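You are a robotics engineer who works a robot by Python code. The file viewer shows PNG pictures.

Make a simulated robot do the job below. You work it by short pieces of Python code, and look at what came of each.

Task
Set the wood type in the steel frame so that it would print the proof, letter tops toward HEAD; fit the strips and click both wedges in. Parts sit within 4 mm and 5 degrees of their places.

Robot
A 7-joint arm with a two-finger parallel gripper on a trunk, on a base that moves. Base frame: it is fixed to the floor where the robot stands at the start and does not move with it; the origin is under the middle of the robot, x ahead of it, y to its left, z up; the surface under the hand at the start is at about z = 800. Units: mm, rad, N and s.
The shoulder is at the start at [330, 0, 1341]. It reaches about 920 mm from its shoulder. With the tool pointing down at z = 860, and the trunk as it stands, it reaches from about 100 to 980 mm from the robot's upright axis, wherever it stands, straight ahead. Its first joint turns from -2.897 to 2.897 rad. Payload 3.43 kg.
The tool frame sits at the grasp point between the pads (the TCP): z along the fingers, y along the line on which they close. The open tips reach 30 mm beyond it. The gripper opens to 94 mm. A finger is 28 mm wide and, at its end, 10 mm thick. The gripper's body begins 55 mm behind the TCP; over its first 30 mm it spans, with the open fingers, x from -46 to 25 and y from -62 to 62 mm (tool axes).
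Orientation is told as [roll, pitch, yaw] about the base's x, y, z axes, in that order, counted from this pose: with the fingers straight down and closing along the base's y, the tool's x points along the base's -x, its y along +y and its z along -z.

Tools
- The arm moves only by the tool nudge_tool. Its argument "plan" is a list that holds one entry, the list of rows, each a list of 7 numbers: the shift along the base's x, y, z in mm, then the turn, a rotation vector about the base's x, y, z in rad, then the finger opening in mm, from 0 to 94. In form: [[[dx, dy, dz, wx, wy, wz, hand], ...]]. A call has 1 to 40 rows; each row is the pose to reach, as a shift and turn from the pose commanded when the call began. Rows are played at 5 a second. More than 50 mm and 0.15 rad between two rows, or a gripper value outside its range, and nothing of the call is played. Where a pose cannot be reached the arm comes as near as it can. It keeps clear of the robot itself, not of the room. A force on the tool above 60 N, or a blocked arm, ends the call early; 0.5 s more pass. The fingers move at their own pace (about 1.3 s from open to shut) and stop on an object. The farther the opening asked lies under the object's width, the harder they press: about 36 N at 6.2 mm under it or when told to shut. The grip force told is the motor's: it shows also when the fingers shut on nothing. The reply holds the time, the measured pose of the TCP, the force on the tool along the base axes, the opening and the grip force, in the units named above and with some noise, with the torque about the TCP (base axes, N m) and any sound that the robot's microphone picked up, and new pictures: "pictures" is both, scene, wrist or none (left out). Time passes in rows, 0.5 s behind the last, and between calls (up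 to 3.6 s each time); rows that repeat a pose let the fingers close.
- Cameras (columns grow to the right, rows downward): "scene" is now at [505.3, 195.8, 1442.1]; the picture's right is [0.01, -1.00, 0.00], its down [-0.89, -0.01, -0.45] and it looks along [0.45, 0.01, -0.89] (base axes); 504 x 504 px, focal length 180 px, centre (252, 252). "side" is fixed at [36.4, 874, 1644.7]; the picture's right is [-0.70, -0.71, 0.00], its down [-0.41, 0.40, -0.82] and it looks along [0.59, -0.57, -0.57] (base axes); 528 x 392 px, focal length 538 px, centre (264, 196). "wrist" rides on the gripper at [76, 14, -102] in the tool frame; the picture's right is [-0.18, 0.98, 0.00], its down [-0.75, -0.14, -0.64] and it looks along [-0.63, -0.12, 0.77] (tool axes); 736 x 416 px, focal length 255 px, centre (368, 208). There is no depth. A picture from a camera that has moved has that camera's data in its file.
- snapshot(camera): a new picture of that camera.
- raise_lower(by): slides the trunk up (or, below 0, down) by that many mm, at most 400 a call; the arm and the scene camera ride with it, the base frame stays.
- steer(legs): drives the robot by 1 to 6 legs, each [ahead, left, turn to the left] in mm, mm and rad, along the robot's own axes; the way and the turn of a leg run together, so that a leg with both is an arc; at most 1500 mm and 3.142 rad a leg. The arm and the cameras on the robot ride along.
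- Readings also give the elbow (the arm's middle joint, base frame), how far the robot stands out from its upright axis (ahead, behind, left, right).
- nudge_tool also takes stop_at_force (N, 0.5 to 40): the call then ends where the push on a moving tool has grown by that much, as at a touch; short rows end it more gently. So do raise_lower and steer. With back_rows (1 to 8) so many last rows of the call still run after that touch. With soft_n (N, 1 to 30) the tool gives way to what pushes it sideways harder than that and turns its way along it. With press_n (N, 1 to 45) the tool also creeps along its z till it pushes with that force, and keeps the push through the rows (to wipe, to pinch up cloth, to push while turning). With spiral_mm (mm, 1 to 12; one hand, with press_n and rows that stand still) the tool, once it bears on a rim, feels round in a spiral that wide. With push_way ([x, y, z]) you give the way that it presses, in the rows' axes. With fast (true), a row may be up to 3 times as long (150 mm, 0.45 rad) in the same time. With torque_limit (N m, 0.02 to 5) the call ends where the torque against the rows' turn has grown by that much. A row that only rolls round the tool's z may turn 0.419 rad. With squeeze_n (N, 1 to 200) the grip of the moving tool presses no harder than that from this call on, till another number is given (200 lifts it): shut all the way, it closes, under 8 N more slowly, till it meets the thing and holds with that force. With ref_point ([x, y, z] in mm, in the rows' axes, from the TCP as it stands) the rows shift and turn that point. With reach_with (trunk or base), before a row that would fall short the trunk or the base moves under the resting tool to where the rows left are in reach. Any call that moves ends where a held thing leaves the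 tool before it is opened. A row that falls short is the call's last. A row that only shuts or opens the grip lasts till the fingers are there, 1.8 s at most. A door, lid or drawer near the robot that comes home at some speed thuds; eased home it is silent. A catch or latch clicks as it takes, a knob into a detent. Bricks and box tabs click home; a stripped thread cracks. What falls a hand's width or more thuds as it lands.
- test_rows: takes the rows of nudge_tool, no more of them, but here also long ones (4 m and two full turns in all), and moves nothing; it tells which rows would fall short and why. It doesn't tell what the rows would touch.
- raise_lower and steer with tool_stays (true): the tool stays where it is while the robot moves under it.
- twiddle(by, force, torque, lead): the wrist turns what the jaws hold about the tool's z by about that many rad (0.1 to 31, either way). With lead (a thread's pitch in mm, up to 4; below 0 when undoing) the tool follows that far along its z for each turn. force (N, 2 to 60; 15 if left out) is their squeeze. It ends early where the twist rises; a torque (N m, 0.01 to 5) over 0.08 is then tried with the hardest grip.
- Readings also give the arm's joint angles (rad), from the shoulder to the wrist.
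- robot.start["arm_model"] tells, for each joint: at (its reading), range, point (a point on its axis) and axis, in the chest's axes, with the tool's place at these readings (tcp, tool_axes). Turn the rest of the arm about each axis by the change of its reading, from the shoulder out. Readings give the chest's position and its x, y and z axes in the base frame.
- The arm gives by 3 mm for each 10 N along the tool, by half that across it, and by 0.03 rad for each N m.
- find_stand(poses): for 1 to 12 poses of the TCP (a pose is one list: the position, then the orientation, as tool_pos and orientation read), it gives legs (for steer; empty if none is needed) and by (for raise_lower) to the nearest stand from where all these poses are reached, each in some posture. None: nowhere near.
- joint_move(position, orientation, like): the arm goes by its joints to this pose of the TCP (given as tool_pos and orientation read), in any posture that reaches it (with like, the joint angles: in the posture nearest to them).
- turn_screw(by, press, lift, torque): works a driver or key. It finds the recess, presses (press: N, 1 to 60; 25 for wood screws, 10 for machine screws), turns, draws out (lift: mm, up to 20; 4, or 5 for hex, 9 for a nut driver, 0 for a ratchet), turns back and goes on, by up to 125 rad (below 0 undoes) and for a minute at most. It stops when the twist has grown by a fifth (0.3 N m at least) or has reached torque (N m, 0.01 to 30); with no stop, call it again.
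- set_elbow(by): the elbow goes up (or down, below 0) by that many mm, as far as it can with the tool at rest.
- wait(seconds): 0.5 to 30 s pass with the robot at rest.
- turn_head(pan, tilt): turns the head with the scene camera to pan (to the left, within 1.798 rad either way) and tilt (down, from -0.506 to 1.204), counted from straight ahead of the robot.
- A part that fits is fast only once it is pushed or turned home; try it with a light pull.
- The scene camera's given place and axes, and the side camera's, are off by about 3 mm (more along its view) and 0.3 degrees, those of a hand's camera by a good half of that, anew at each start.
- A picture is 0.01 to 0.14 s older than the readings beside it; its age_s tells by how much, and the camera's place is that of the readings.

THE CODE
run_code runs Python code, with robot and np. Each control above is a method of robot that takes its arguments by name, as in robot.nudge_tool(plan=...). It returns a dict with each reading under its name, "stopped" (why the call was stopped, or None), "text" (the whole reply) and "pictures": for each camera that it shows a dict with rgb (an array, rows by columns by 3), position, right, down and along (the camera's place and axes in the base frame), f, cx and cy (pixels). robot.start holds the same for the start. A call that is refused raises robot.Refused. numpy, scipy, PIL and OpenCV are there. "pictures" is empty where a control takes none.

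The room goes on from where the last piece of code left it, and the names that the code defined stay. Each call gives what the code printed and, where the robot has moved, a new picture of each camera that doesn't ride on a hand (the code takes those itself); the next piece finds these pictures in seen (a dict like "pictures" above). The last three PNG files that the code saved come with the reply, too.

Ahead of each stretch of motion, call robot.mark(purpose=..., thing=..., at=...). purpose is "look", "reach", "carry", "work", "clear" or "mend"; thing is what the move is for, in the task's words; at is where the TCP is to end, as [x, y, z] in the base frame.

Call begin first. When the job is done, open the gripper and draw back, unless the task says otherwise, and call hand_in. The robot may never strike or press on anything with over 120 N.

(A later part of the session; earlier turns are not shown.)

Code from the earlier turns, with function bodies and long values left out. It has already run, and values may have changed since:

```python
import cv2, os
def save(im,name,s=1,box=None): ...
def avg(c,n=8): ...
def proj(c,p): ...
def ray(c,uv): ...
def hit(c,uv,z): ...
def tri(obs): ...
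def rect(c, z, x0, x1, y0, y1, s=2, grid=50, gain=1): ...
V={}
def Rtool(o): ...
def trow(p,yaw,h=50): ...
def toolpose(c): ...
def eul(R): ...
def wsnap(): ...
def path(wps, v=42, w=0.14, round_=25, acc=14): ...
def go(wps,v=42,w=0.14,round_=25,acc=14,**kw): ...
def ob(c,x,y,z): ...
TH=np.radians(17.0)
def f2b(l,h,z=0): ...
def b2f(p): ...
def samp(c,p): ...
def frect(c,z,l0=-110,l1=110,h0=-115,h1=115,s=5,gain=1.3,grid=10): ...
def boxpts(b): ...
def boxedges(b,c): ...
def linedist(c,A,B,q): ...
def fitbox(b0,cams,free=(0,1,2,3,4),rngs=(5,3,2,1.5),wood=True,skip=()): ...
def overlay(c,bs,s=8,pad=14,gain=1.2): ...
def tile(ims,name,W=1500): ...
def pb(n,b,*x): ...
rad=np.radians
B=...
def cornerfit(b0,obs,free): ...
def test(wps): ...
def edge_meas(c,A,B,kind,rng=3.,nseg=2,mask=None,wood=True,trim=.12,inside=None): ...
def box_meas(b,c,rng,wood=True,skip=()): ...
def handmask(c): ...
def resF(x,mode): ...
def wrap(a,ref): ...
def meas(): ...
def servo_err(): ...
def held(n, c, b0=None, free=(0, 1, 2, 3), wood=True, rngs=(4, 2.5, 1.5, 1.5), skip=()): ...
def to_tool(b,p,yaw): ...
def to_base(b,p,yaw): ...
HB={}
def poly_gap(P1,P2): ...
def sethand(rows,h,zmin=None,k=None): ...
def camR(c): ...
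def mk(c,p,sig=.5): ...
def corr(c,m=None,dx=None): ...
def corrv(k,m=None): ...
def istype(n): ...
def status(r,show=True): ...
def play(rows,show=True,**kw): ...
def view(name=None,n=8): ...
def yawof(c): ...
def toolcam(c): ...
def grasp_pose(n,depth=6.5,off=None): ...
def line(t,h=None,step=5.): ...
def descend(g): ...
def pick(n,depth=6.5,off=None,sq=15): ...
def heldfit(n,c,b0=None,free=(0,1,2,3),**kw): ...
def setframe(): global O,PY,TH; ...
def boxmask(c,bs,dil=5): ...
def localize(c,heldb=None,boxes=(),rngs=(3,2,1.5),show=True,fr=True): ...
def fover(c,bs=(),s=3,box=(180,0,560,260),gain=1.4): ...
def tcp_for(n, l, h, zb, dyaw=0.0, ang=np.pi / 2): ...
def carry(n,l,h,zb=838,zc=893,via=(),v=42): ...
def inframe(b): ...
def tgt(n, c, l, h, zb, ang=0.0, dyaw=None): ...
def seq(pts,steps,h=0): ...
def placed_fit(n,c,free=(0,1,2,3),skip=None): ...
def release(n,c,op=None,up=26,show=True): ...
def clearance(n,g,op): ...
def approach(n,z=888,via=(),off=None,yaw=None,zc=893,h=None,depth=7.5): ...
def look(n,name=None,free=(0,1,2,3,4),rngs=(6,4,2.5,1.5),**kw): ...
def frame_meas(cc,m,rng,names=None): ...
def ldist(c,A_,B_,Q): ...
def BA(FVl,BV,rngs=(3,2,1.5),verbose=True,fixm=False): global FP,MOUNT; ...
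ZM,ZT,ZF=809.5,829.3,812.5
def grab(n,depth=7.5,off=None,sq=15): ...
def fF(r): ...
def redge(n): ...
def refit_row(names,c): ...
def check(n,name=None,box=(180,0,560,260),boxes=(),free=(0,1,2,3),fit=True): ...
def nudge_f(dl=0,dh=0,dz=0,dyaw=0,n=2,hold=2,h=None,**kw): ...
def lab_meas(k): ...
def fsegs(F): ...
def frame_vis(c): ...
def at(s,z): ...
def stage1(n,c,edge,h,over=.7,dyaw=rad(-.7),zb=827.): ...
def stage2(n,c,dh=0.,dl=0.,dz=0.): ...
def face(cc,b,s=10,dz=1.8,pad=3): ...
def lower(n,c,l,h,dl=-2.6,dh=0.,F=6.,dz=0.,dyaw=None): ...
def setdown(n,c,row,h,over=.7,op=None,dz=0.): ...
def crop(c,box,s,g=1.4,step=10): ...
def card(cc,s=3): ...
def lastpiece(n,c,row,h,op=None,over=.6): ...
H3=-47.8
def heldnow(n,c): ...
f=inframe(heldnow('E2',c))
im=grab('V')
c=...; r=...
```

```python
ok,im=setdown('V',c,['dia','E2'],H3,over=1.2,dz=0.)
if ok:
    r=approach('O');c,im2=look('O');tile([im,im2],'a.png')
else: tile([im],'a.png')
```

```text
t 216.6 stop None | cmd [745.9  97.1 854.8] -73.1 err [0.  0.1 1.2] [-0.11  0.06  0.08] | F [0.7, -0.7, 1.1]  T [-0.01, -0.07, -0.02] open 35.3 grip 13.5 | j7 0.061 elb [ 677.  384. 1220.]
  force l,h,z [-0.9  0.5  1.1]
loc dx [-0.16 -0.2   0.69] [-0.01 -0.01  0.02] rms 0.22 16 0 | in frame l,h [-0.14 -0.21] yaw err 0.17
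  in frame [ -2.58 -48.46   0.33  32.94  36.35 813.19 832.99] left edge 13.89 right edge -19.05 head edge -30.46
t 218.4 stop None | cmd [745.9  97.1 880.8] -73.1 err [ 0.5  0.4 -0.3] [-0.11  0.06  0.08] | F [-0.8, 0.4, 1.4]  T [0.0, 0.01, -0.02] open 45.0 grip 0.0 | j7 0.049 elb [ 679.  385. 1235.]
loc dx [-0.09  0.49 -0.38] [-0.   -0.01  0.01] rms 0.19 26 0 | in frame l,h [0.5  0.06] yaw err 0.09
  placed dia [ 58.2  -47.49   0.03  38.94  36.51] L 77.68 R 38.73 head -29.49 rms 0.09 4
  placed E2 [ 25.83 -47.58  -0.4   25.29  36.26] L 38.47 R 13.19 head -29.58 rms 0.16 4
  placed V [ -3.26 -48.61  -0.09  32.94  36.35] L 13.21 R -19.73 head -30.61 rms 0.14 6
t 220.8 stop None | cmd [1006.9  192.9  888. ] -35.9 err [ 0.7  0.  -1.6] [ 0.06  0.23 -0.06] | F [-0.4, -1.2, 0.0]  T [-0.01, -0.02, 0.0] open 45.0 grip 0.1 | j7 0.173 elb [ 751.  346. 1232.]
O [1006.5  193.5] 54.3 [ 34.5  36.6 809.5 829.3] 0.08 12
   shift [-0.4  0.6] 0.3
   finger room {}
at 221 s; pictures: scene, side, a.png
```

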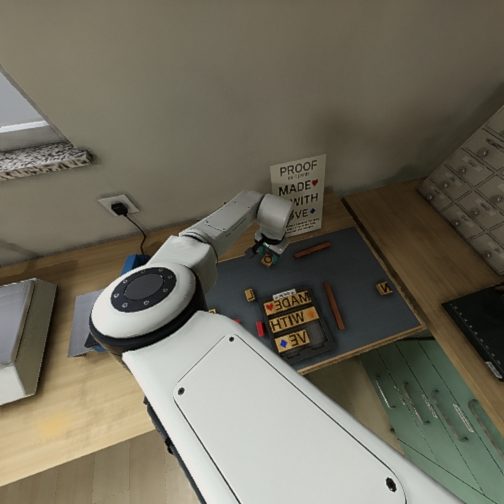

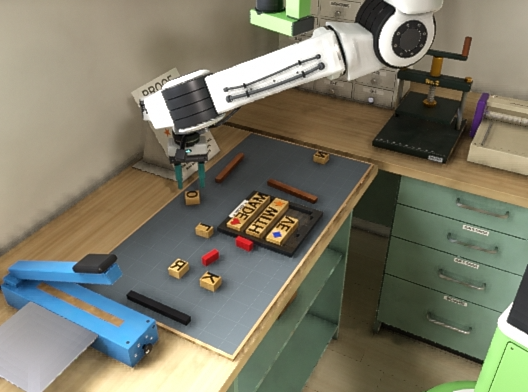

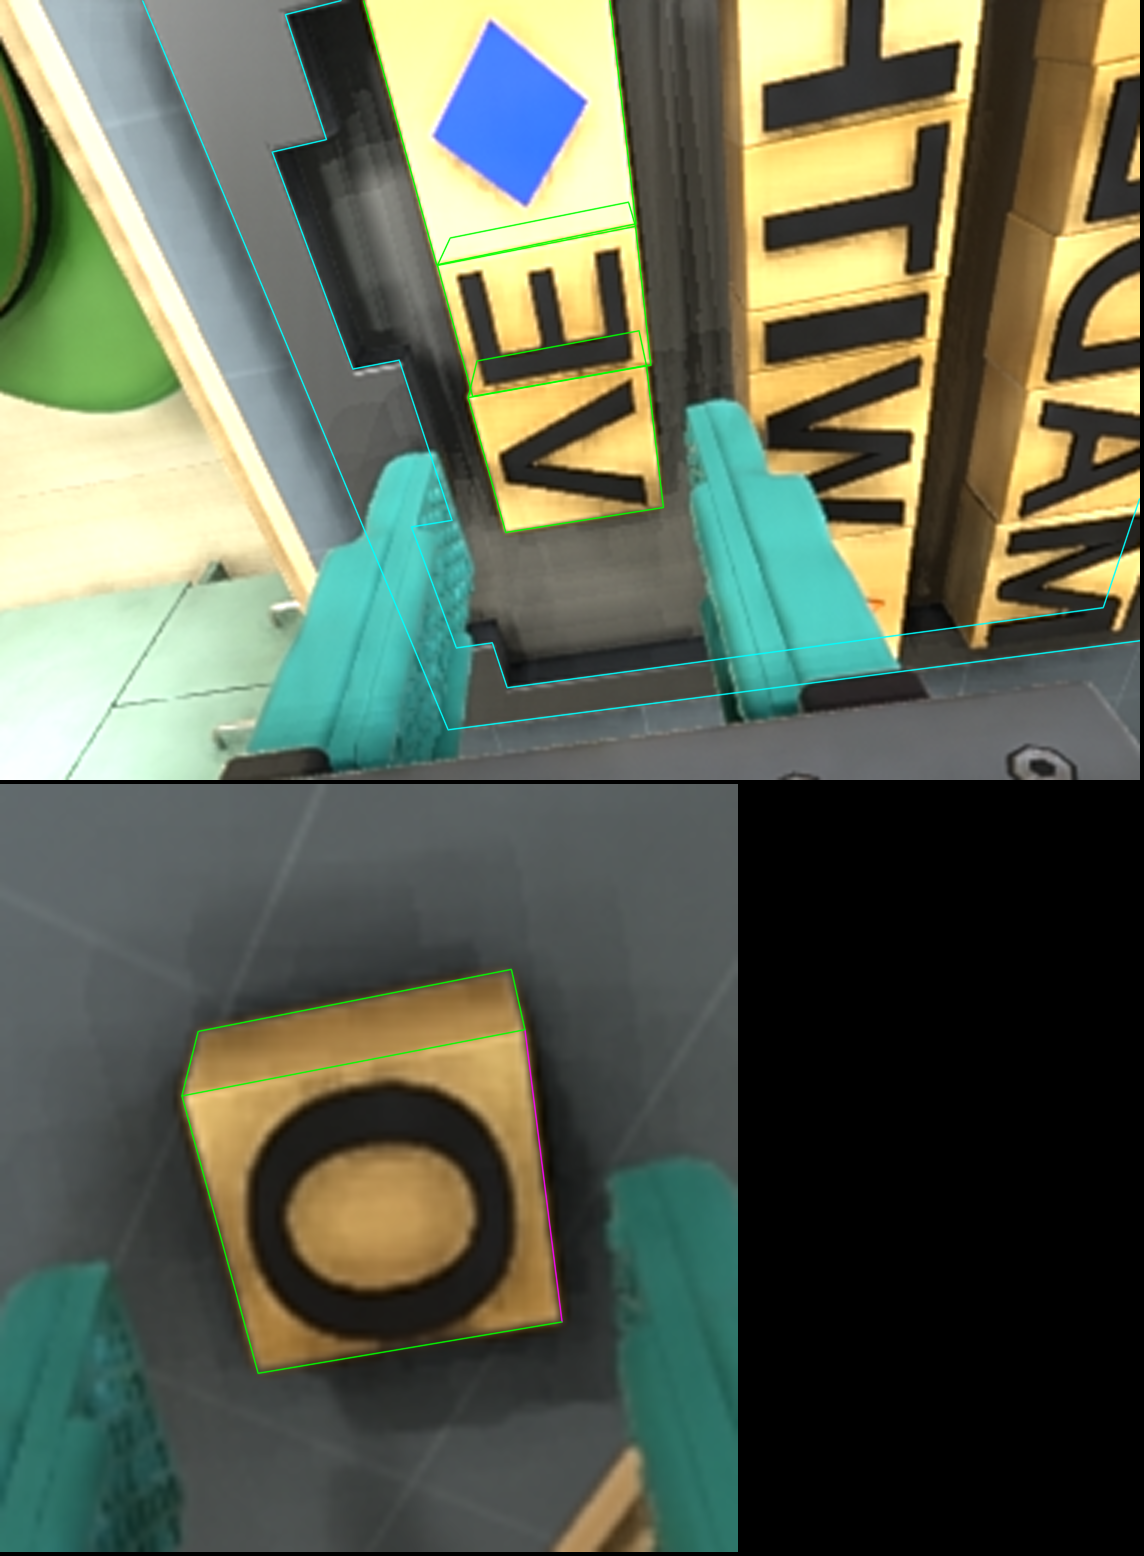

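```python
im=grab('O')
if im is not None:
    r=carry('O',redge('V')-HB['O'][3]/2-2.5,H3,zb=839)
    c,im2=check('O','O_h');refit_row(['E2','V'],c)
    tile([im,im2],'b.png')
```

```text
t 222.8 stop None | cmd [1006.5  193.5  851.8] -35.7 err [-0.  -0.1 -0.9] [ 0.06  0.11 -0.32] | F [-0.4, 1.0, 0.7]  T [0.0, 0.0, 0.0] open 45.0 grip 0.1 | j7 0.208 elb [ 754.  336. 1211.]
t 224.0 stop None | cmd [1006.5  193.5  851.8] -35.7 err [-0.5  0.1 -0.7] [-0.06  0.34  0.09] | F [0.0, 0.4, 1.1] [-0.08, -0.33, 0.29] T [0.02, 0.03, -0.01] open 35.3 grip 13.1 | j7 0.201 elb [ 754.  336. 1211.]
held O [1.3 0.1] 90.7 [ 34.5  36.6 -42.3 -22.5] 0.18 8
t 226.7 stop None | cmd [756.6  63.7 881.3] -73.1 err [-1.1  0.1  0.4] [ 0.    0.06 -0.05] | F [0.1, 0.6, -0.7]  T [0.0, 0.01, 0.01] open 35.3 grip 13.1 | j7 -0.054 elb [ 716.  365. 1220.]
held O [1.1 0.2] 90.8 [ 34.5  36.6 -42.3 -22.5] 0.16 8
loc dx [-0.67 -0.04  0.71] [-0.01 -0.    0.  ] rms 0.21 22 0 | in frame l,h [ 0.16 -0.65] yaw err -0.06
  in frame [-39.19 -48.35   0.72  34.52  36.62 839.71 859.51] left edge -21.94 right edge -56.45 head edge -30.35
  placed E2 [ 25.83 -47.5   -0.38  25.29  36.26] L 38.47 R 13.19 head -29.5 rms 0.07 4
  placed V [ -2.93 -48.56  -0.05  32.94  36.35] L 13.54 R -19.4 head -30.56 rms 0.15 6
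at 227 s; pictures: scene, side, b.png
```

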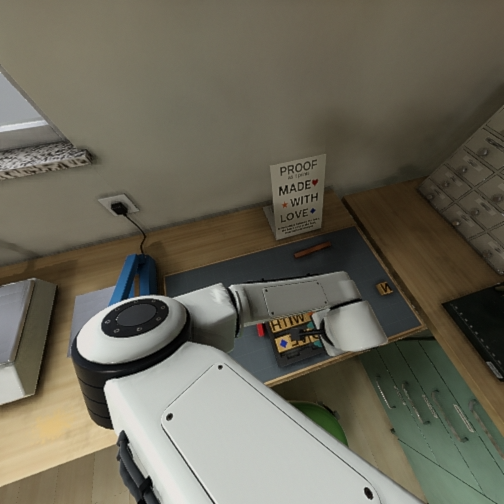

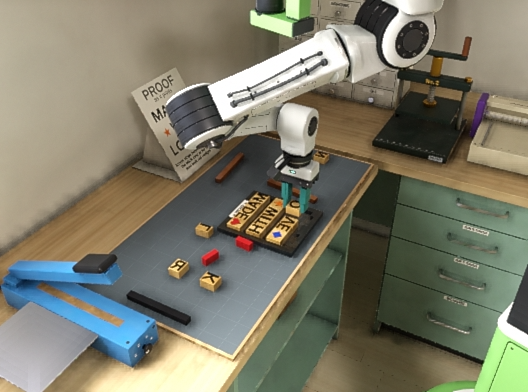

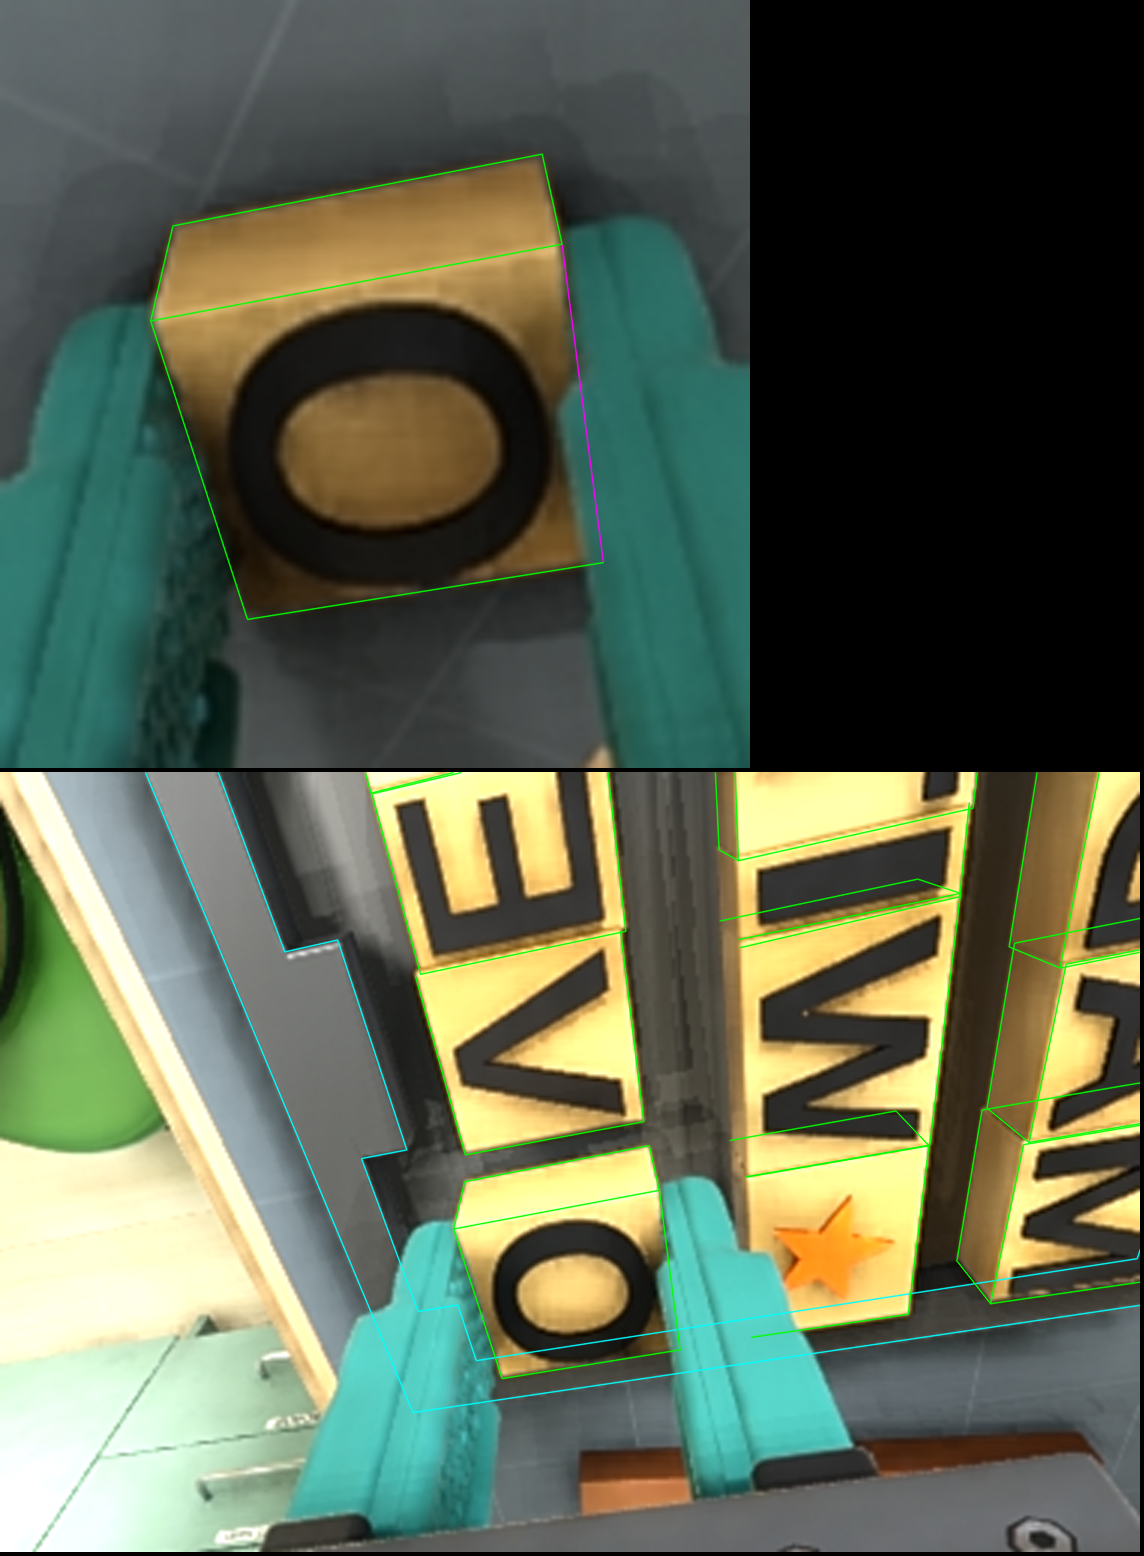

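```python
ok,im=setdown('O',c,['dia','E2','V'],H3-.2,over=1.6,dz=0.)
if ok:
    r=approach('L');c,im2=look('L');tile([im,im2],'a.png')
    g=grasp_pose('L',7);e=np.array([-np.sin(g[3]),np.cos(g[3])]);print('finger corners in frame',b2f(boxpts([*(g[:2]-e*28),g[3]+np.pi/2,28,11,0,1])[:4]).round(1))
else: tile([im],'a.png')
```

```text
t 229.1 stop None | cmd [755.8  67.7 854.8] -73.7 err [-0.2 -0.   0.5] [-0.06 -0.06  0.05] | F [0.1, -3.0, 1.9]  T [-0.03, 0.0, 0.02] open 35.3 grip 12.9 | j7 -0.024 elb [ 717.  361. 1207.]
  force l,h,z [-2.9 -0.8  1.9]
loc dx [ 0.53 -0.78  0.22] [-0.03 -0.02 -0.03] rms 0.26 24 0 | in frame l,h [-0.9   0.28] yaw err 0.11
  in frame [-36.12 -47.07   0.26  34.52  36.62 812.72 832.52] left edge -18.86 right edge -53.38 head edge -29.07
t 230.9 stop None | cmd [755.8  67.7 880.8] -73.7 err [1.3 0.8 0.3] [-0.06 -0.06  0.05] | F [0.2, 0.1, -0.2]  T [0.0, -0.02, 0.02] open 45.2 grip 0.1 | j7 -0.033 elb [ 716.  370. 1226.]
loc dx [0.52 1.23 0.49] [-0.   -0.02 -0.  ] rms 0.22 26 0 | in frame l,h [1.02 0.86] yaw err 0.1
  placed dia [ 58.2  -47.49   0.03  38.94  36.51] L 77.68 R 38.73 head -29.49 rms 0.0 0
  placed E2 [ 25.83 -47.35  -0.08  25.29  36.26] L 38.47 R 13.19 head -29.35 rms 0.11 4
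  placed V [ -2.93 -48.27   0.23  32.94  36.35] L 13.54 R -19.4 head -30.27 rms 0.25 4
  placed O [-36.3  -47.16  -0.24  34.52  36.62] L -19.04 R -53.56 head -29.16 rms 0.05 6
t 233.1 stop None | cmd [876.8 256.  888. ] -70.4 err [-0.3  1.8 -0.1] [-0.06 -0.11 -0.11] | F [0.1, 0.3, 1.0]  T [0.0, 0.01, -0.01] open 45.2 grip 0.0 | j7 0.756 elb [ 641.  406. 1277.]
L [876.1 258. ] 19.6 [ 23.7  36.4 809.5 829.3] 0.08 12
   shift [ 0.4 -1.1] 0.0
   finger room {}
finger corners in frame [[122.8 100.1]
 [ 94.8 101.4]
 [ 94.3  90.4]
 [122.3  89.1]]
at 233 s; pictures: scene, side, a.png
```

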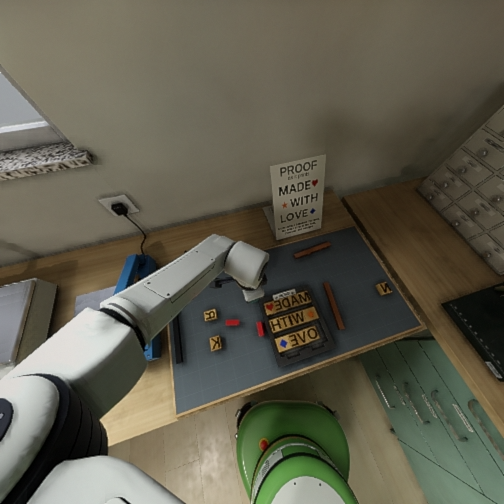

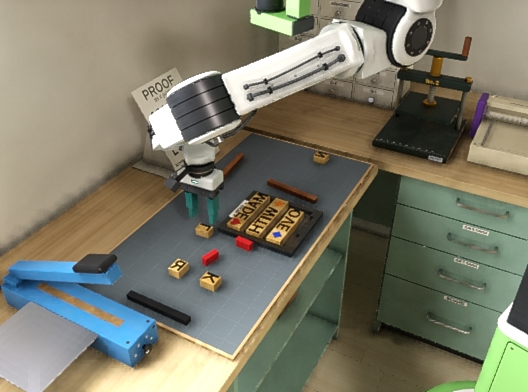

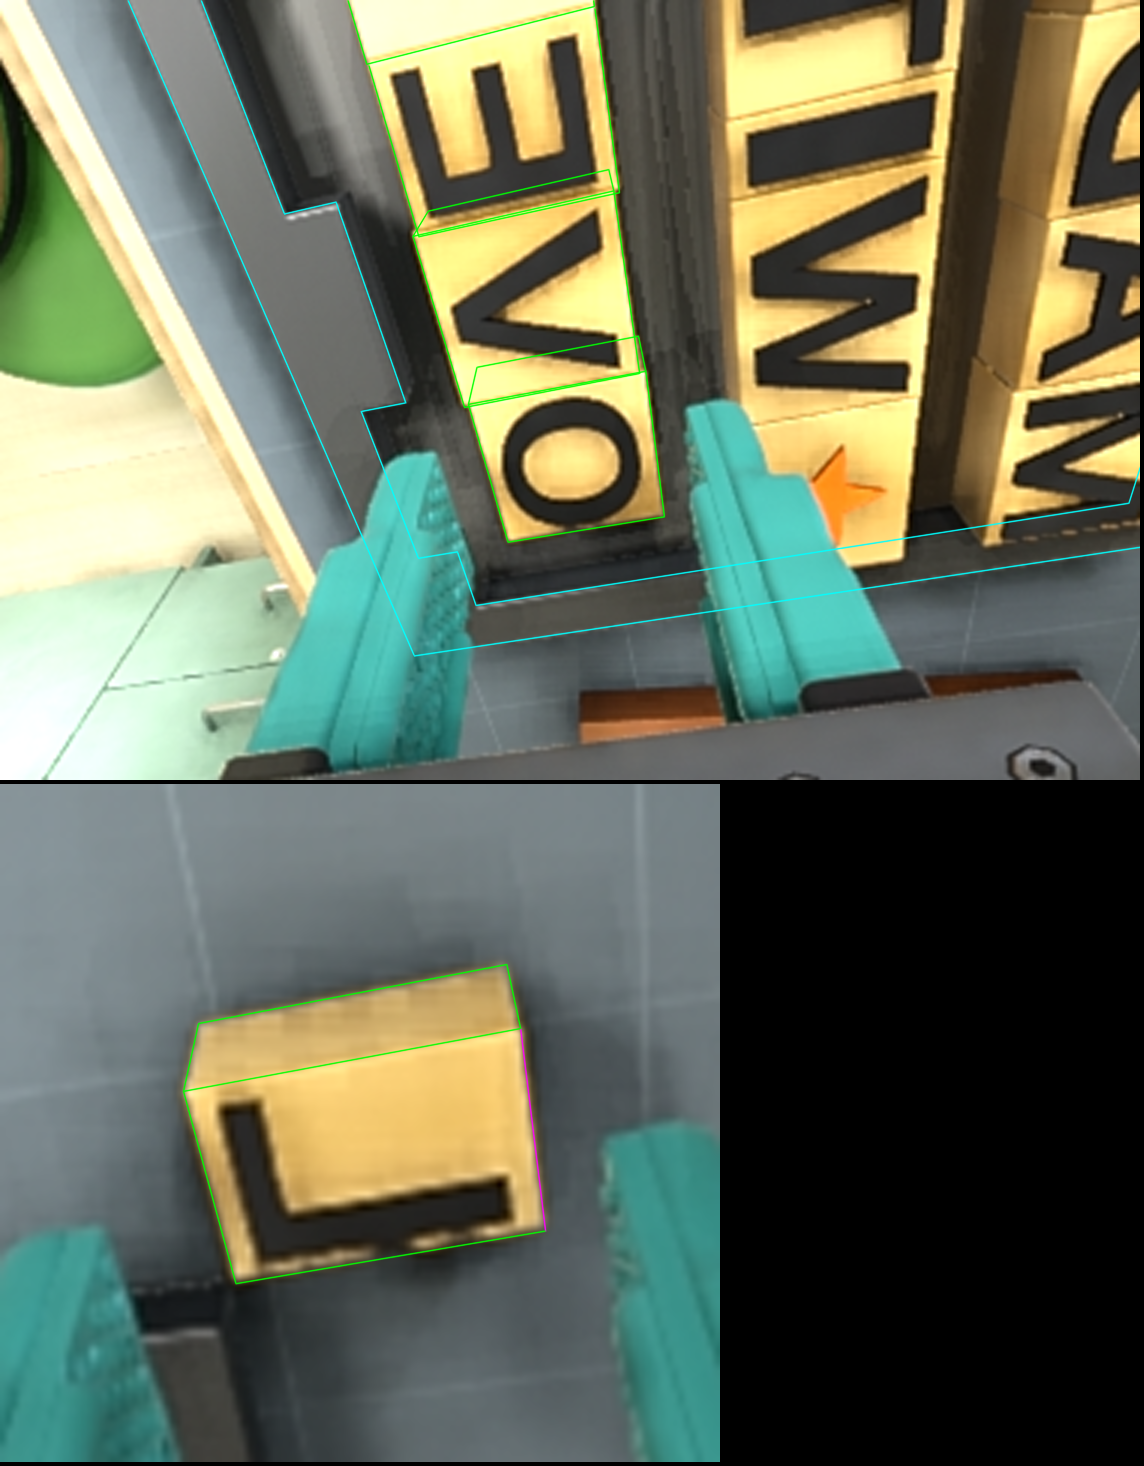

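```python
im=grab('L',depth=6.7,off=-3.0)
if im is not None:
    r=carry('L',redge('O')-HB['L'][3]/2-2.5,H3,zb=839)
    c,im2=check('L','L_h');refit_row(['V','O'],c)
    tile([im,im2],'b.png')
```

```text
t 235.2 stop None | cmd [877.1 255.2 852.6] -70.4 err [-0.2  1.2  0.6] [-0.06 -0.11 -0.15] | F [-0.1, 0.2, 0.5]  T [-0.01, 0.01, -0.02] open 45.2 grip 0.0 | j7 0.768 elb [ 649.  401. 1252.]
t 236.5 stop None | cmd [877.1 255.2 852.6] -70.4 err [0.2 0.9 0.5] [-0.06 -0.11 -0.15] | F [-0.1, 0.1, -0.2] [0.14, -0.01, -0.12] T [-0.05, 0.0, -0.01] open 35.1 grip 12.7 | j7 0.77 elb [ 649.  401. 1252.]
held L [-3.4 -0. ] 89.9 [ 24.   36.4 -43.1 -23.3] 0.08 8
t 238.9 stop None | cmd [766.4  31.9 882.1] -73.1 err [-1.1 -0.8  1.4] [-0.06  0.   -0.05] | F [-0.4, -1.1, 0.3]  T [-0.01, 0.01, -0.05] open 35.1 grip 13.1 | j7 -0.035 elb [ 724.  343. 1185.]
held L [-3.6  0. ] 89.9 [ 23.9  36.4 -43.1 -23.3] 0.05 8
loc dx [-0.32 -0.05  0.48] [ 0.   -0.    0.03] rms 0.22 20 0 | in frame l,h [ 0.05 -0.32] yaw err -0.13
  in frame [-67.77 -48.09  -0.18  23.91  36.42 839.48 859.28] left edge -55.81 right edge -79.73 head edge -30.09
  placed V [ -2.93 -48.28   0.44  32.94  36.35] L 13.54 R -19.4 head -30.28 rms 0.14 3
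  placed O [-35.88 -47.09  -0.12  34.52  36.62] L -18.62 R -53.14 head -29.09 rms 0.09 6
at 239 s; pictures: scene, side, b.png
```

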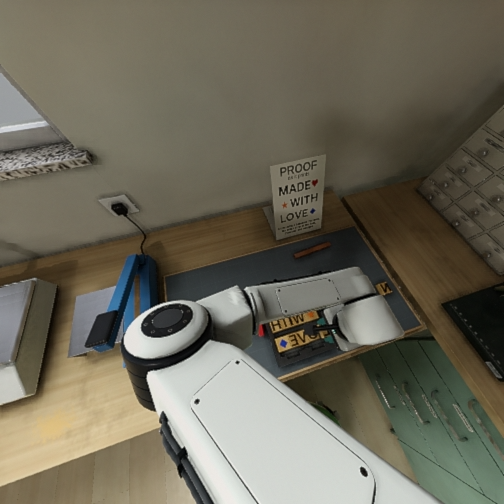

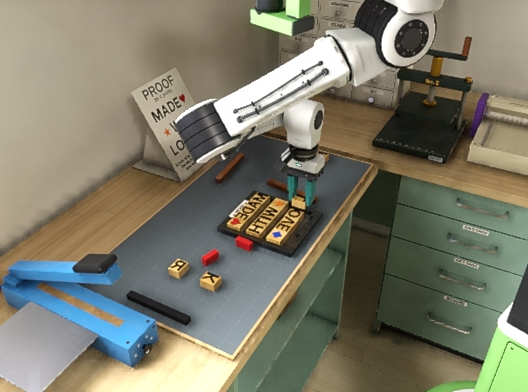

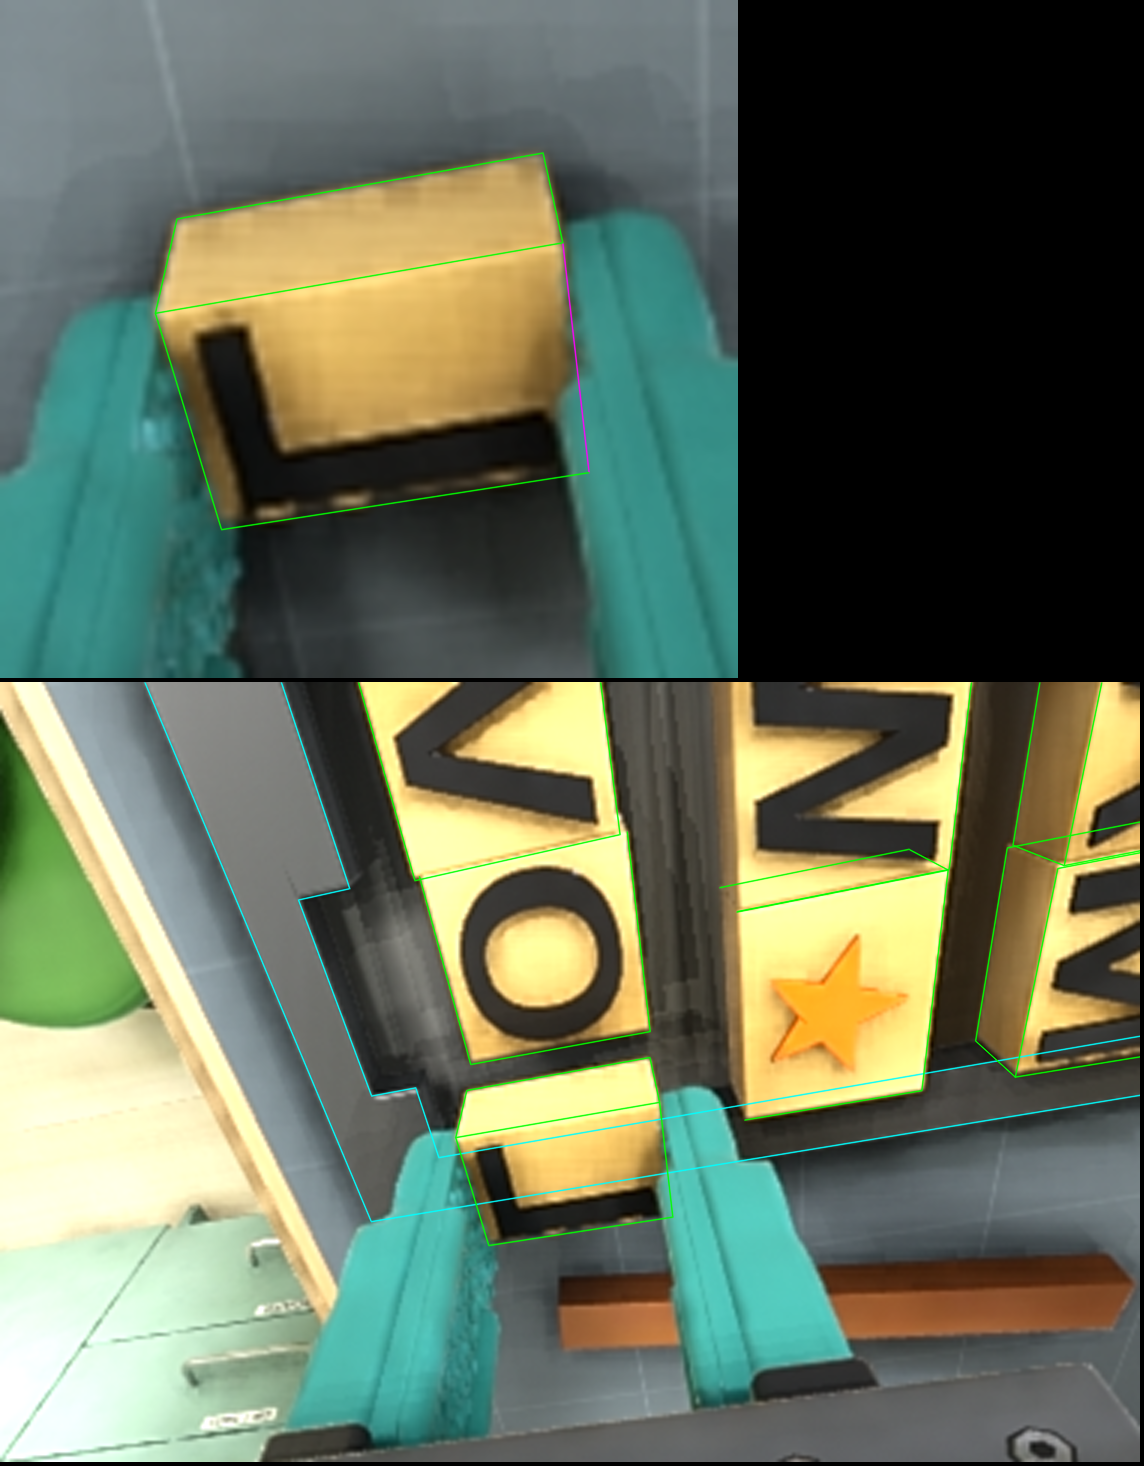

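```python
HB['L'][0]-=.2;HB['L'][3]=23.5
ok,im=lastpiece('L',c,['dia','E2','V','O'],H3,over=.5)
tile([im],'a.png')
```

```text
t 240.5 stop None | cmd [765.7  35.  870.1] -72.9 err [-1.1 -0.3  0.7] [-0.06 -0.17 -0.24] | F [1.1, -1.9, 0.7] [1.18, -1.72, 0.37] T [-0.11, -0.05, 0.02] open 35.1 grip 13.0 | j7 -0.019 elb [ 714.  346. 1182.]
  force l,h,z [-2.   0.6  0.4]
loc dx [0.02 0.09 0.24] [ 0.   -0.01  0.04] rms 0.26 18 0 | in frame l,h [0.08 0.05] yaw err -0.39
  in frame [-64.35 -47.41  -0.31  23.5   36.42 827.24 847.04] left edge -52.6 right edge -76.1 head edge -29.41
t 241.9 stop None | cmd [765.4  34.7 855.6] -72.9 err [ 1.1 -0.4 -0.7] [-0.06 -0.17 -0.24] | F [0.8, -2.2, 1.0]  T [-0.08, -0.01, -0.04] open 35.1 grip 13.3 | j7 -0.01 elb [ 717.  342. 1175.]
  force l,h,z [-2.3  0.1  1. ]
loc dx [0.54 0.31 0.41] [ 0.01 -0.03  0.01] rms 0.28 21 0 | in frame l,h [0.14 0.61] yaw err -0.31
  in frame [-64.5  -47.25  -0.23  23.5   36.42 812.91 832.71] left edge -52.75 right edge -76.25 head edge -29.25
t 243.7 stop None | cmd [765.4  34.7 881.6] -72.9 err [ 0.6 -0.   0.6] [-0.06 -0.17 -0.24] | F [-0.2, 0.2, 1.1]  T [-0.01, -0.01, 0.01] open 45.3 grip 0.1 | j7 -0.026 elb [ 719.  347. 1188.]
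loc dx [ 0.48  0.78 -0.04] [ 0.01 -0.01  0.02] rms 0.23 21 0 | in frame l,h [0.61 0.68] yaw err -0.3
  placed V [ -2.93 -48.54   0.48  32.94  36.35] L 13.54 R -19.4 head -30.54 rms 0.16 3
  placed O [-35.88 -47.48  -0.1   34.52  36.62] L -18.62 R -53.14 head -29.48 rms 0.07 4
  placed L [-65.08 -47.14   0.03  23.5   36.42] L -53.33 R -76.83 head -29.14 rms 0.09 6
at 244 s; pictures: scene, side, a.png
```

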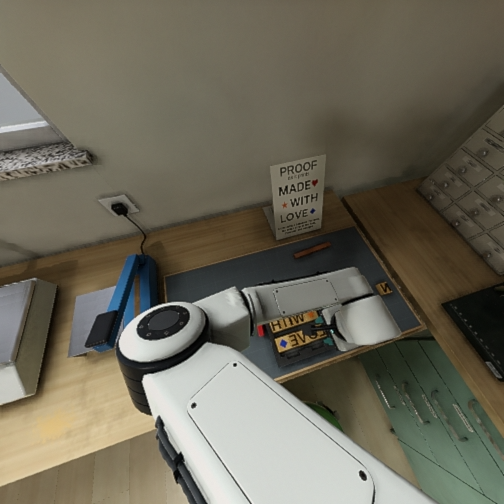

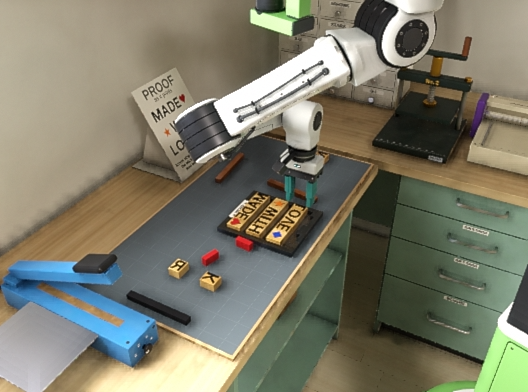

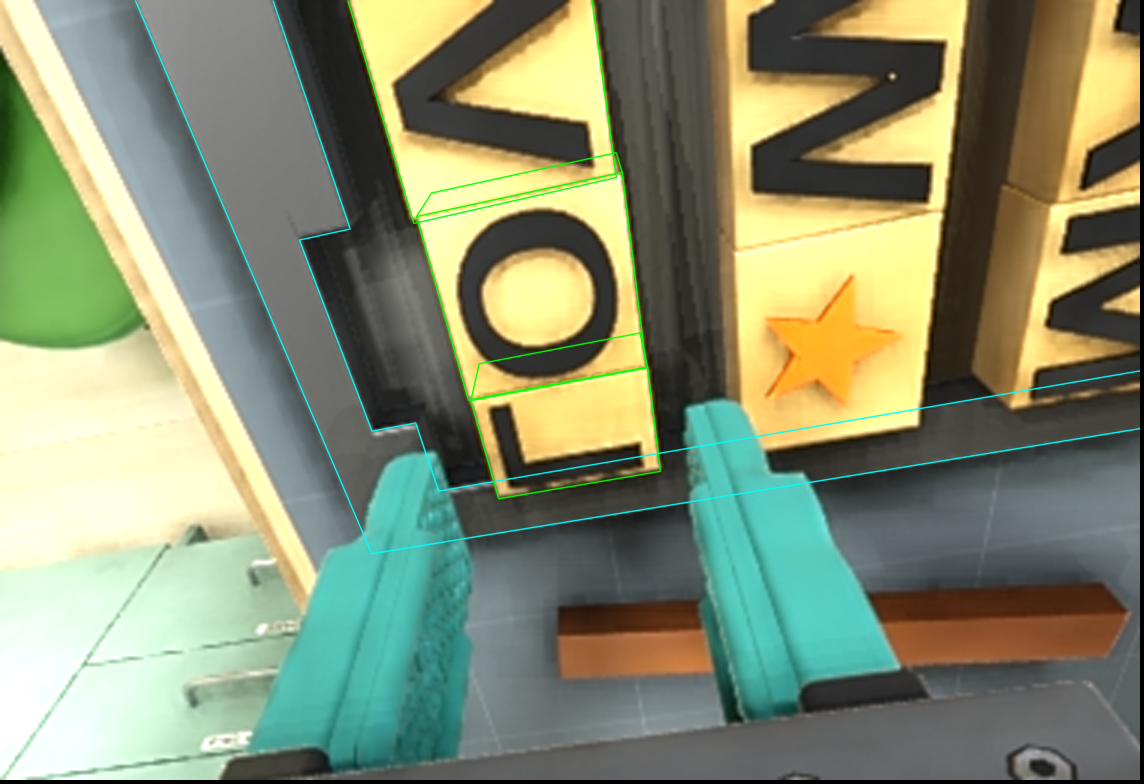

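```python
def infov(cc,b):
    uv=proj(cc,boxpts(b));return ((boxpts(b)-cc['position'])@cc['along']).min()>40 and ((uv[:,0]>0)&(uv[:,0]<736)&(uv[:,1]>0)&(uv[:,1]<250)).sum()>=4
B['s1']=np.array([1049,14,rad(-70),16,153.5,ZM,ZM+13]);B['s2'][5:7]=[ZM,ZM+13]
B['s3']=np.array([744,480,rad(16),16,153.5,ZM,ZM+13])
B['w1']=np.array([768,224,rad(12),14,38,ZM,ZM+22]);B['w2']=np.array([785,311,rad(90),14,38,ZM,ZM+22])
for n in ['s1','s2','s3','w1','w2']: print(n,[k for k in V if 'tp' in V[k] and infov(corrv(k),B[n])])
tile([rect(corrv('v2'),ZM+13,1000,1100,-80,110,4,10),rect(corrv('heart'),ZM+13,1000,1100,-80,110,4,10),rect(corrv('T_a'),ZM+13,650,840,440,520,4,10,2),rect(corrv('E1_a'),ZM+13,650,840,440,520,4,10,2),rect(corrv('E1_a'),ZM+22,750,820,270,350,6,10),rect(corrv('H_r'),ZM+22,735,805,190,260,6,10)],'a.png',1600)
def crop2(k,b,s=8,pad=12,g=1.):
    cc=corrv(k);uv=proj(cc,boxpts(b));x0,y0=np.maximum(uv.min(0).astype(int)-pad,0);x1,y1=uv.max(0).astype(int)+pad
    a=cc['rgb'][y0:y1,x0:x1].astype(float);a=np.stack([(a[...,0]-100)*1.6,a[...,1]*2.5,a[...,2]*2.5],-1)
    return cv2.resize(np.clip(a,0,255).astype(np.uint8),None,fx=s,fy=s,interpolation=cv2.INTER_CUBIC)
tile([crop2(k,B['w1'],5) for k in ['heart_p','heart_h','H_p','dia_p','dia_r']]+[crop2(k,B['w2'],5) for k in ['E1_a','E1_g']],'b.png',1600)
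```

```text
s1 ['v1', 'v2', 'heart', 'heart_g', 'E1_h', 'E1_r', 'D_h', 'D_p', 'D_r', 'A_a', 'A_g', 'A_h', 'A_p', 'A_p2', 'A_r', 'M_h', 'M_s', 'M_p', 'M_r', 'T_h', 'T_r', 'I_a', 'I_g', 'I_h', 'I_p', 'I_r', 'W_h', 'W_p', 'W_r', 'star_a', 'star_h', 'star_s', 'star_r', 'dia_h', 'dia_r', 'E2_a', 'E2_g', 'V_a', 'O_a']
s2 ['v1', 'v2', 'v0', 'M_h', 'M_s', 'M_r', 'H_a', 'star_a', 'star_h', 'star_s', 'star_p', 'star_r', 'E2_a', 'E2_g', 'O_a', 'O_h', 'O_r', 'L_h', 'L_s', 'L_p', 'L_r']
s3 ['E1_a', 'M_a', 'T_a', 'T_g', 'W_a']
w1 ['heart_h', 'heart_p', 'heart_r', 'E1_h', 'E1_p', 'E1_r', 'H_h', 'H_p', 'H_r', 'T_p', 'T_r', 'dia_a', 'dia_h', 'dia_p', 'dia_r', 'E2_h', 'E2_r', 'V_a', 'L_a', 'L_g']
w2 ['E1_a', 'E1_g', 'dia_a', 'dia_g', 'L_a', 'L_g']
at 244 s; pictures: a.png, b.png
```

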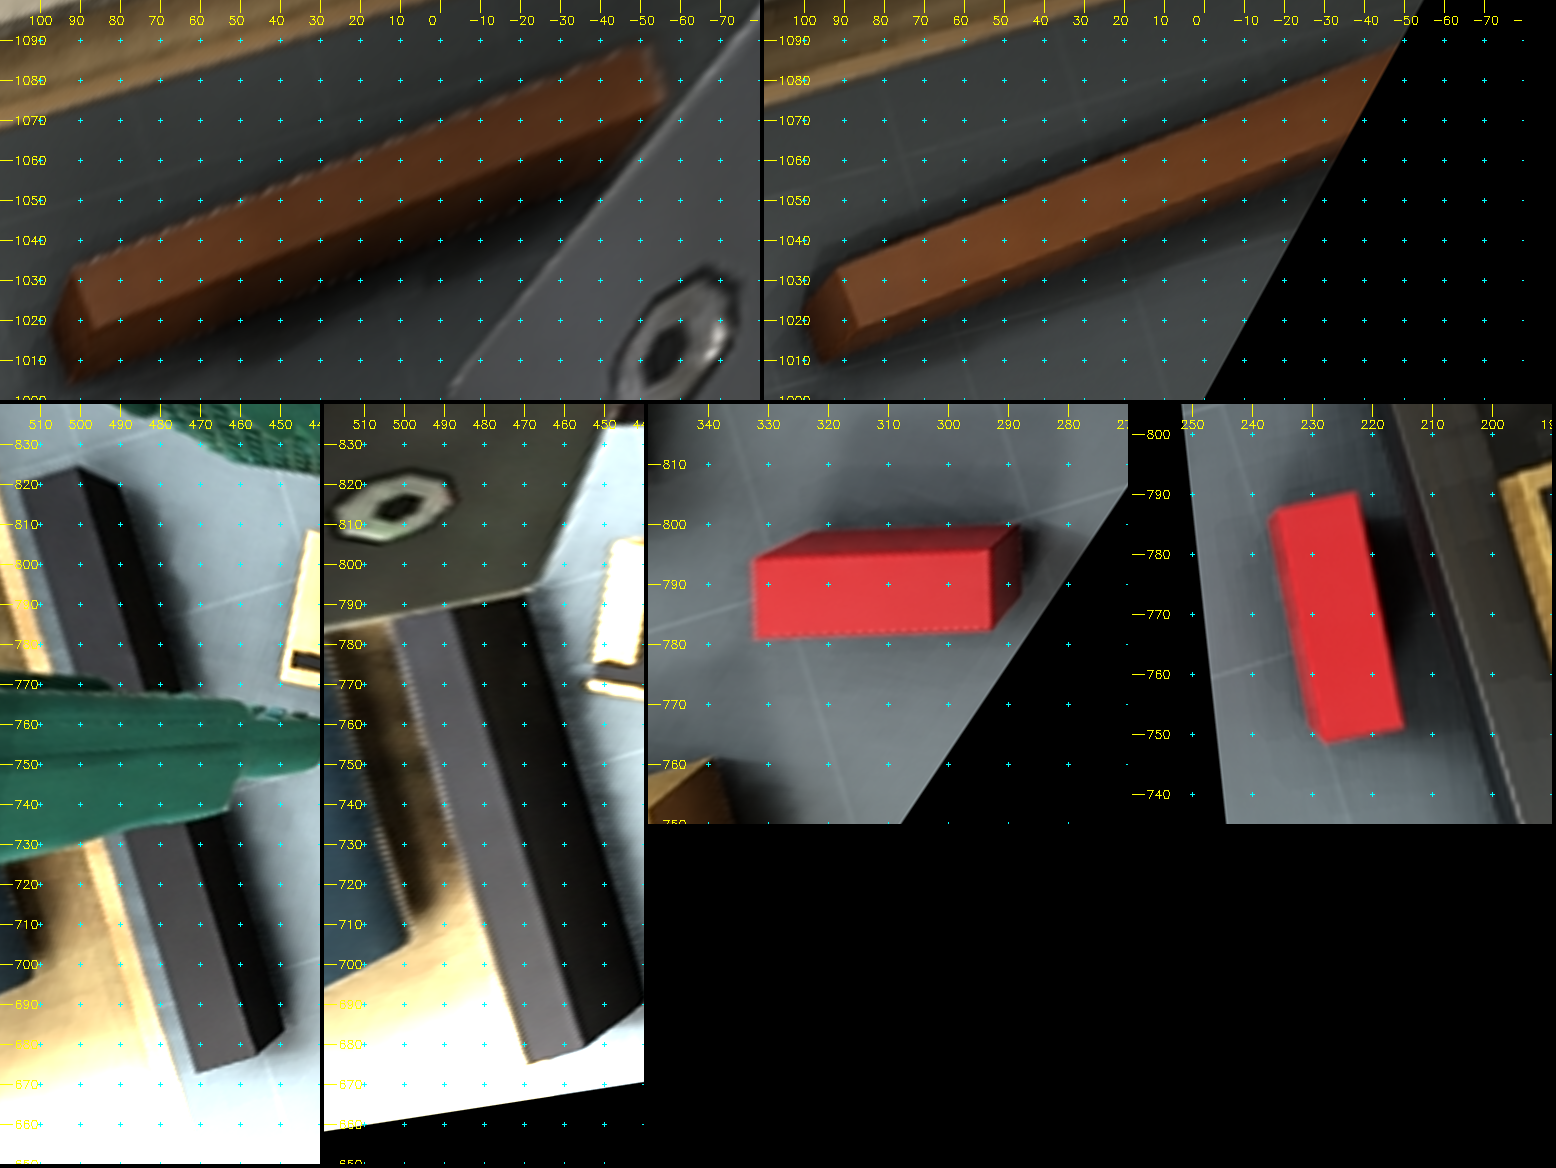

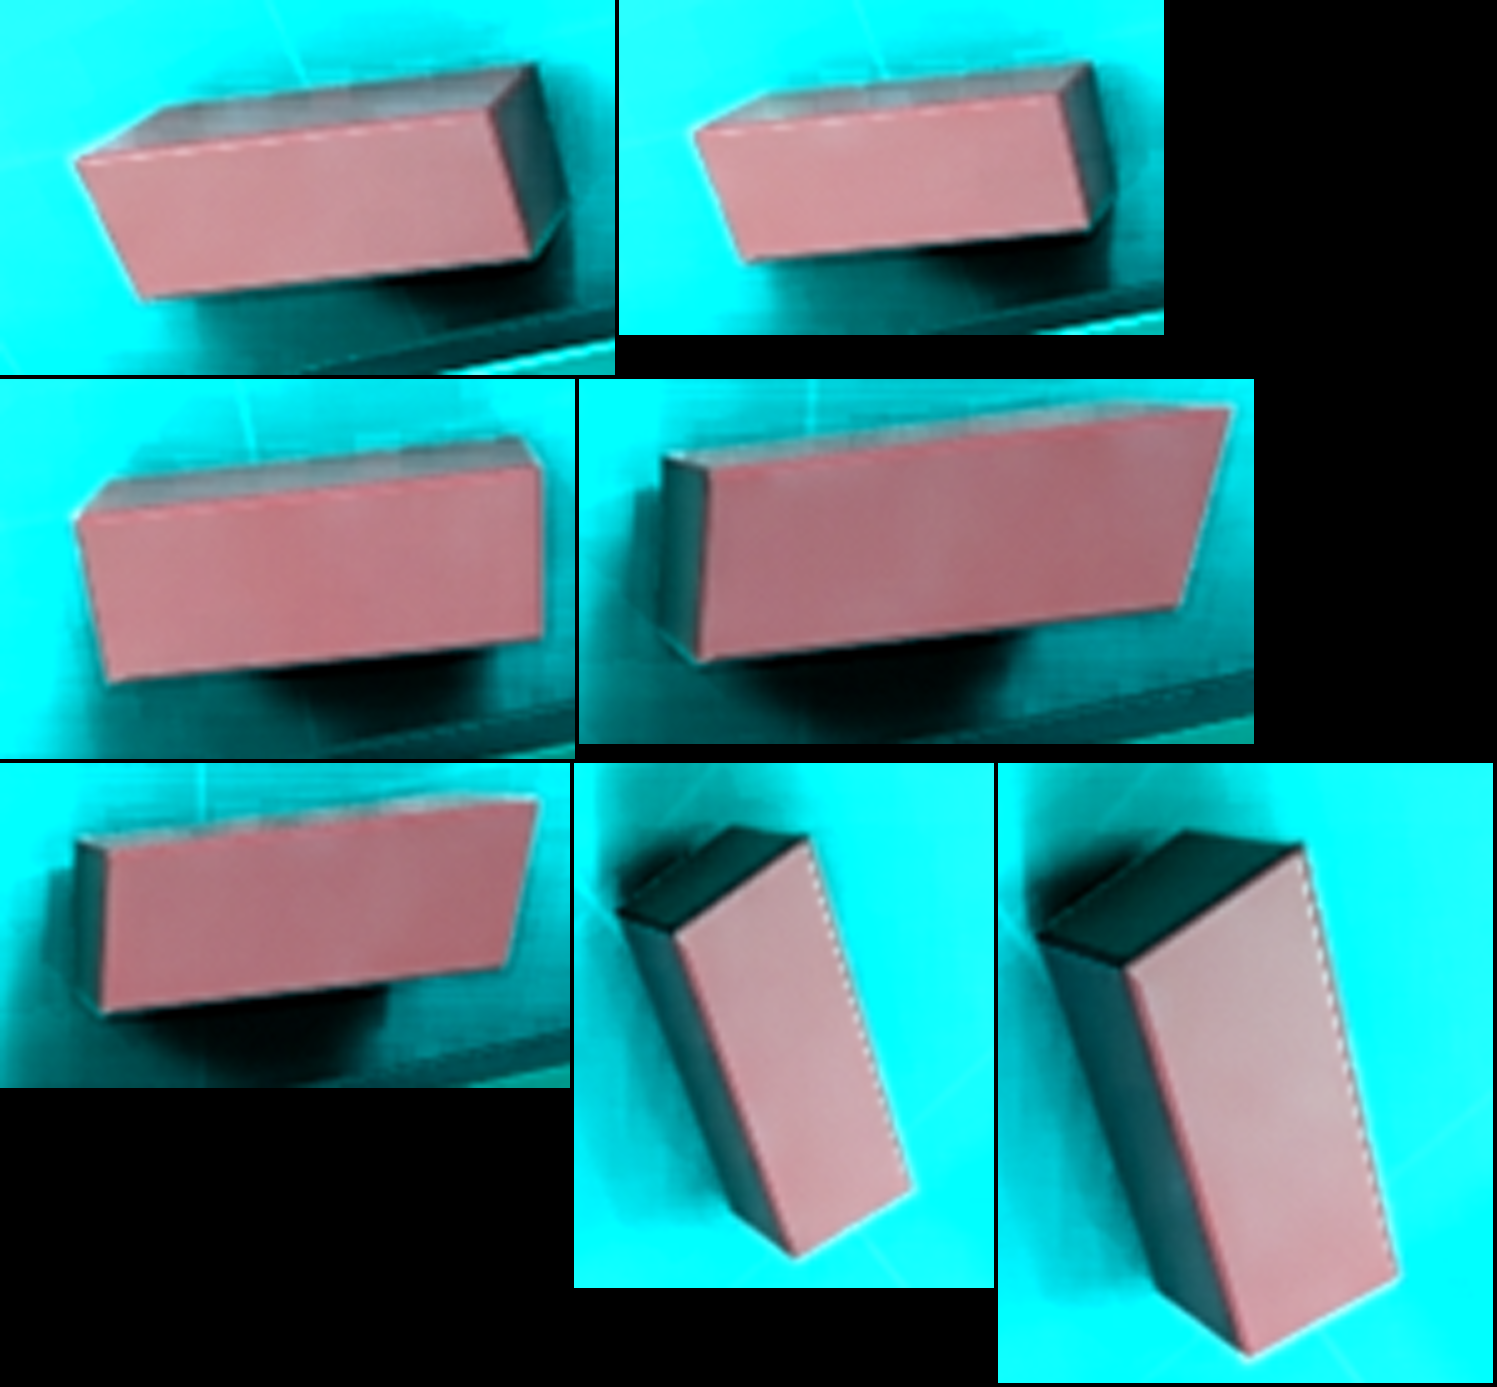

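```python
B['s1']=np.array([1053.5,17,rad(-69),16,153.5,ZM,ZM+13]);B['s3']=np.array([748.5,486,rad(16.5),16,153.5,ZM,ZM+13])
B['w1']=np.array([769.5,225,rad(11.5),13.5,39.5,ZM,ZM+23]);B['w2']=np.array([788.5,312.5,rad(92),13.5,39.5,ZM,ZM+23])
ims=[]
for n,ks,wood in [('s1',['v2','heart','I_a','V_a','O_a','A_a'],True),('s2',['v0','v1','v2','L_h','L_r','L_p','star_r','E2_a'],True),('s3',['E1_a','T_a','W_a','M_a'],False),('w1',['heart_h','heart_p','H_p','H_r','dia_p','dia_r','L_a'],True),('w2',['E1_a','E1_g','dia_a','L_a'],True)]:
    cs=[corrv(k) for k in ks]
    b,e,k=fitbox(B[n],cs,free=(0,1,2,3,4,6),rngs=(5,3,2,1.5),wood=wood);pb(n,b,e,k);B[n]=b
    b2,e,k=fitbox(b,cs,free=(0,1,2,3,4,5,6),rngs=(1.5,),wood=wood);pb('   free z0',b2,e,k)
    ims+=[overlay(c,[b],3,6) for c in cs[:4]]
tile(ims,'a.png',1700)
# letter relief: compare glyph position in two views of the same piece
def gl(k,b,dz):
    a=face(corrv(k),b,10,dz,0).astype(float).mean(2)[10:-10,10:-10];t=(np.percentile(a,8)+np.percentile(a,90))/2;ii,jj=np.nonzero(a<t);return np.array([ii.mean(),jj.mean()])/10
b=np.array([910.5,216.1,rad(80.5),31.5,36.3,ZM,ZT])
for dz in (0,1,2,3): print(dz,(gl('heart_p',b,dz)-gl('H_a',b,dz)).round(2),(gl('E1_h',b,dz)-gl('H_a',b,dz)).round(2))
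```

```text
s1 [1054.2   17.7] -68.3 [ 16.1 153.1 809.5 822.4] 0.23 70
   free z0 [1054.2   17.7] -68.3 [ 16.  153.1 808.9 822.4] 0.22 70
s2 [846.3 -21.4] 9.2 [ 15.9 153.6 809.5 822.8] 0.16 71
   free z0 [846.3 -21.4] 9.2 [ 15.9 153.6 809.7 822.9] 0.15 71
s3 [749.5 484.9] 17.8 [ 17.  152.1 809.5 823. ] 0.5 29
   free z0 [749.  486.9] 17.2 [ 16.1 154.3 807.1 821.3] 0.31 27
w1 [769.6 225. ] 11.1 [ 13.3  39.7 809.5 831.6] 0.45 67
   free z0 [769.6 225.1] 11.2 [ 13.4  39.8 811.2 831.6] 0.4 67
w2 [787.9 313.1] 91.5 [ 13.3  39.5 809.5 831. ] 0.55 48
   free z0 [788. 313.] 91.9 [ 13.5  39.5 811.  831.2] 0.46 48
0 [0.27 0.19] [-0.07  0.31]
1 [-0.09 -0.1 ] [-0.21 -0.06]
2 [-0.44 -0.24] [-0.29 -0.33]
3 [-0.54  0.24] [-0.4  -0.25]
at 244 s; pictures: none, as the robot has not moved
```

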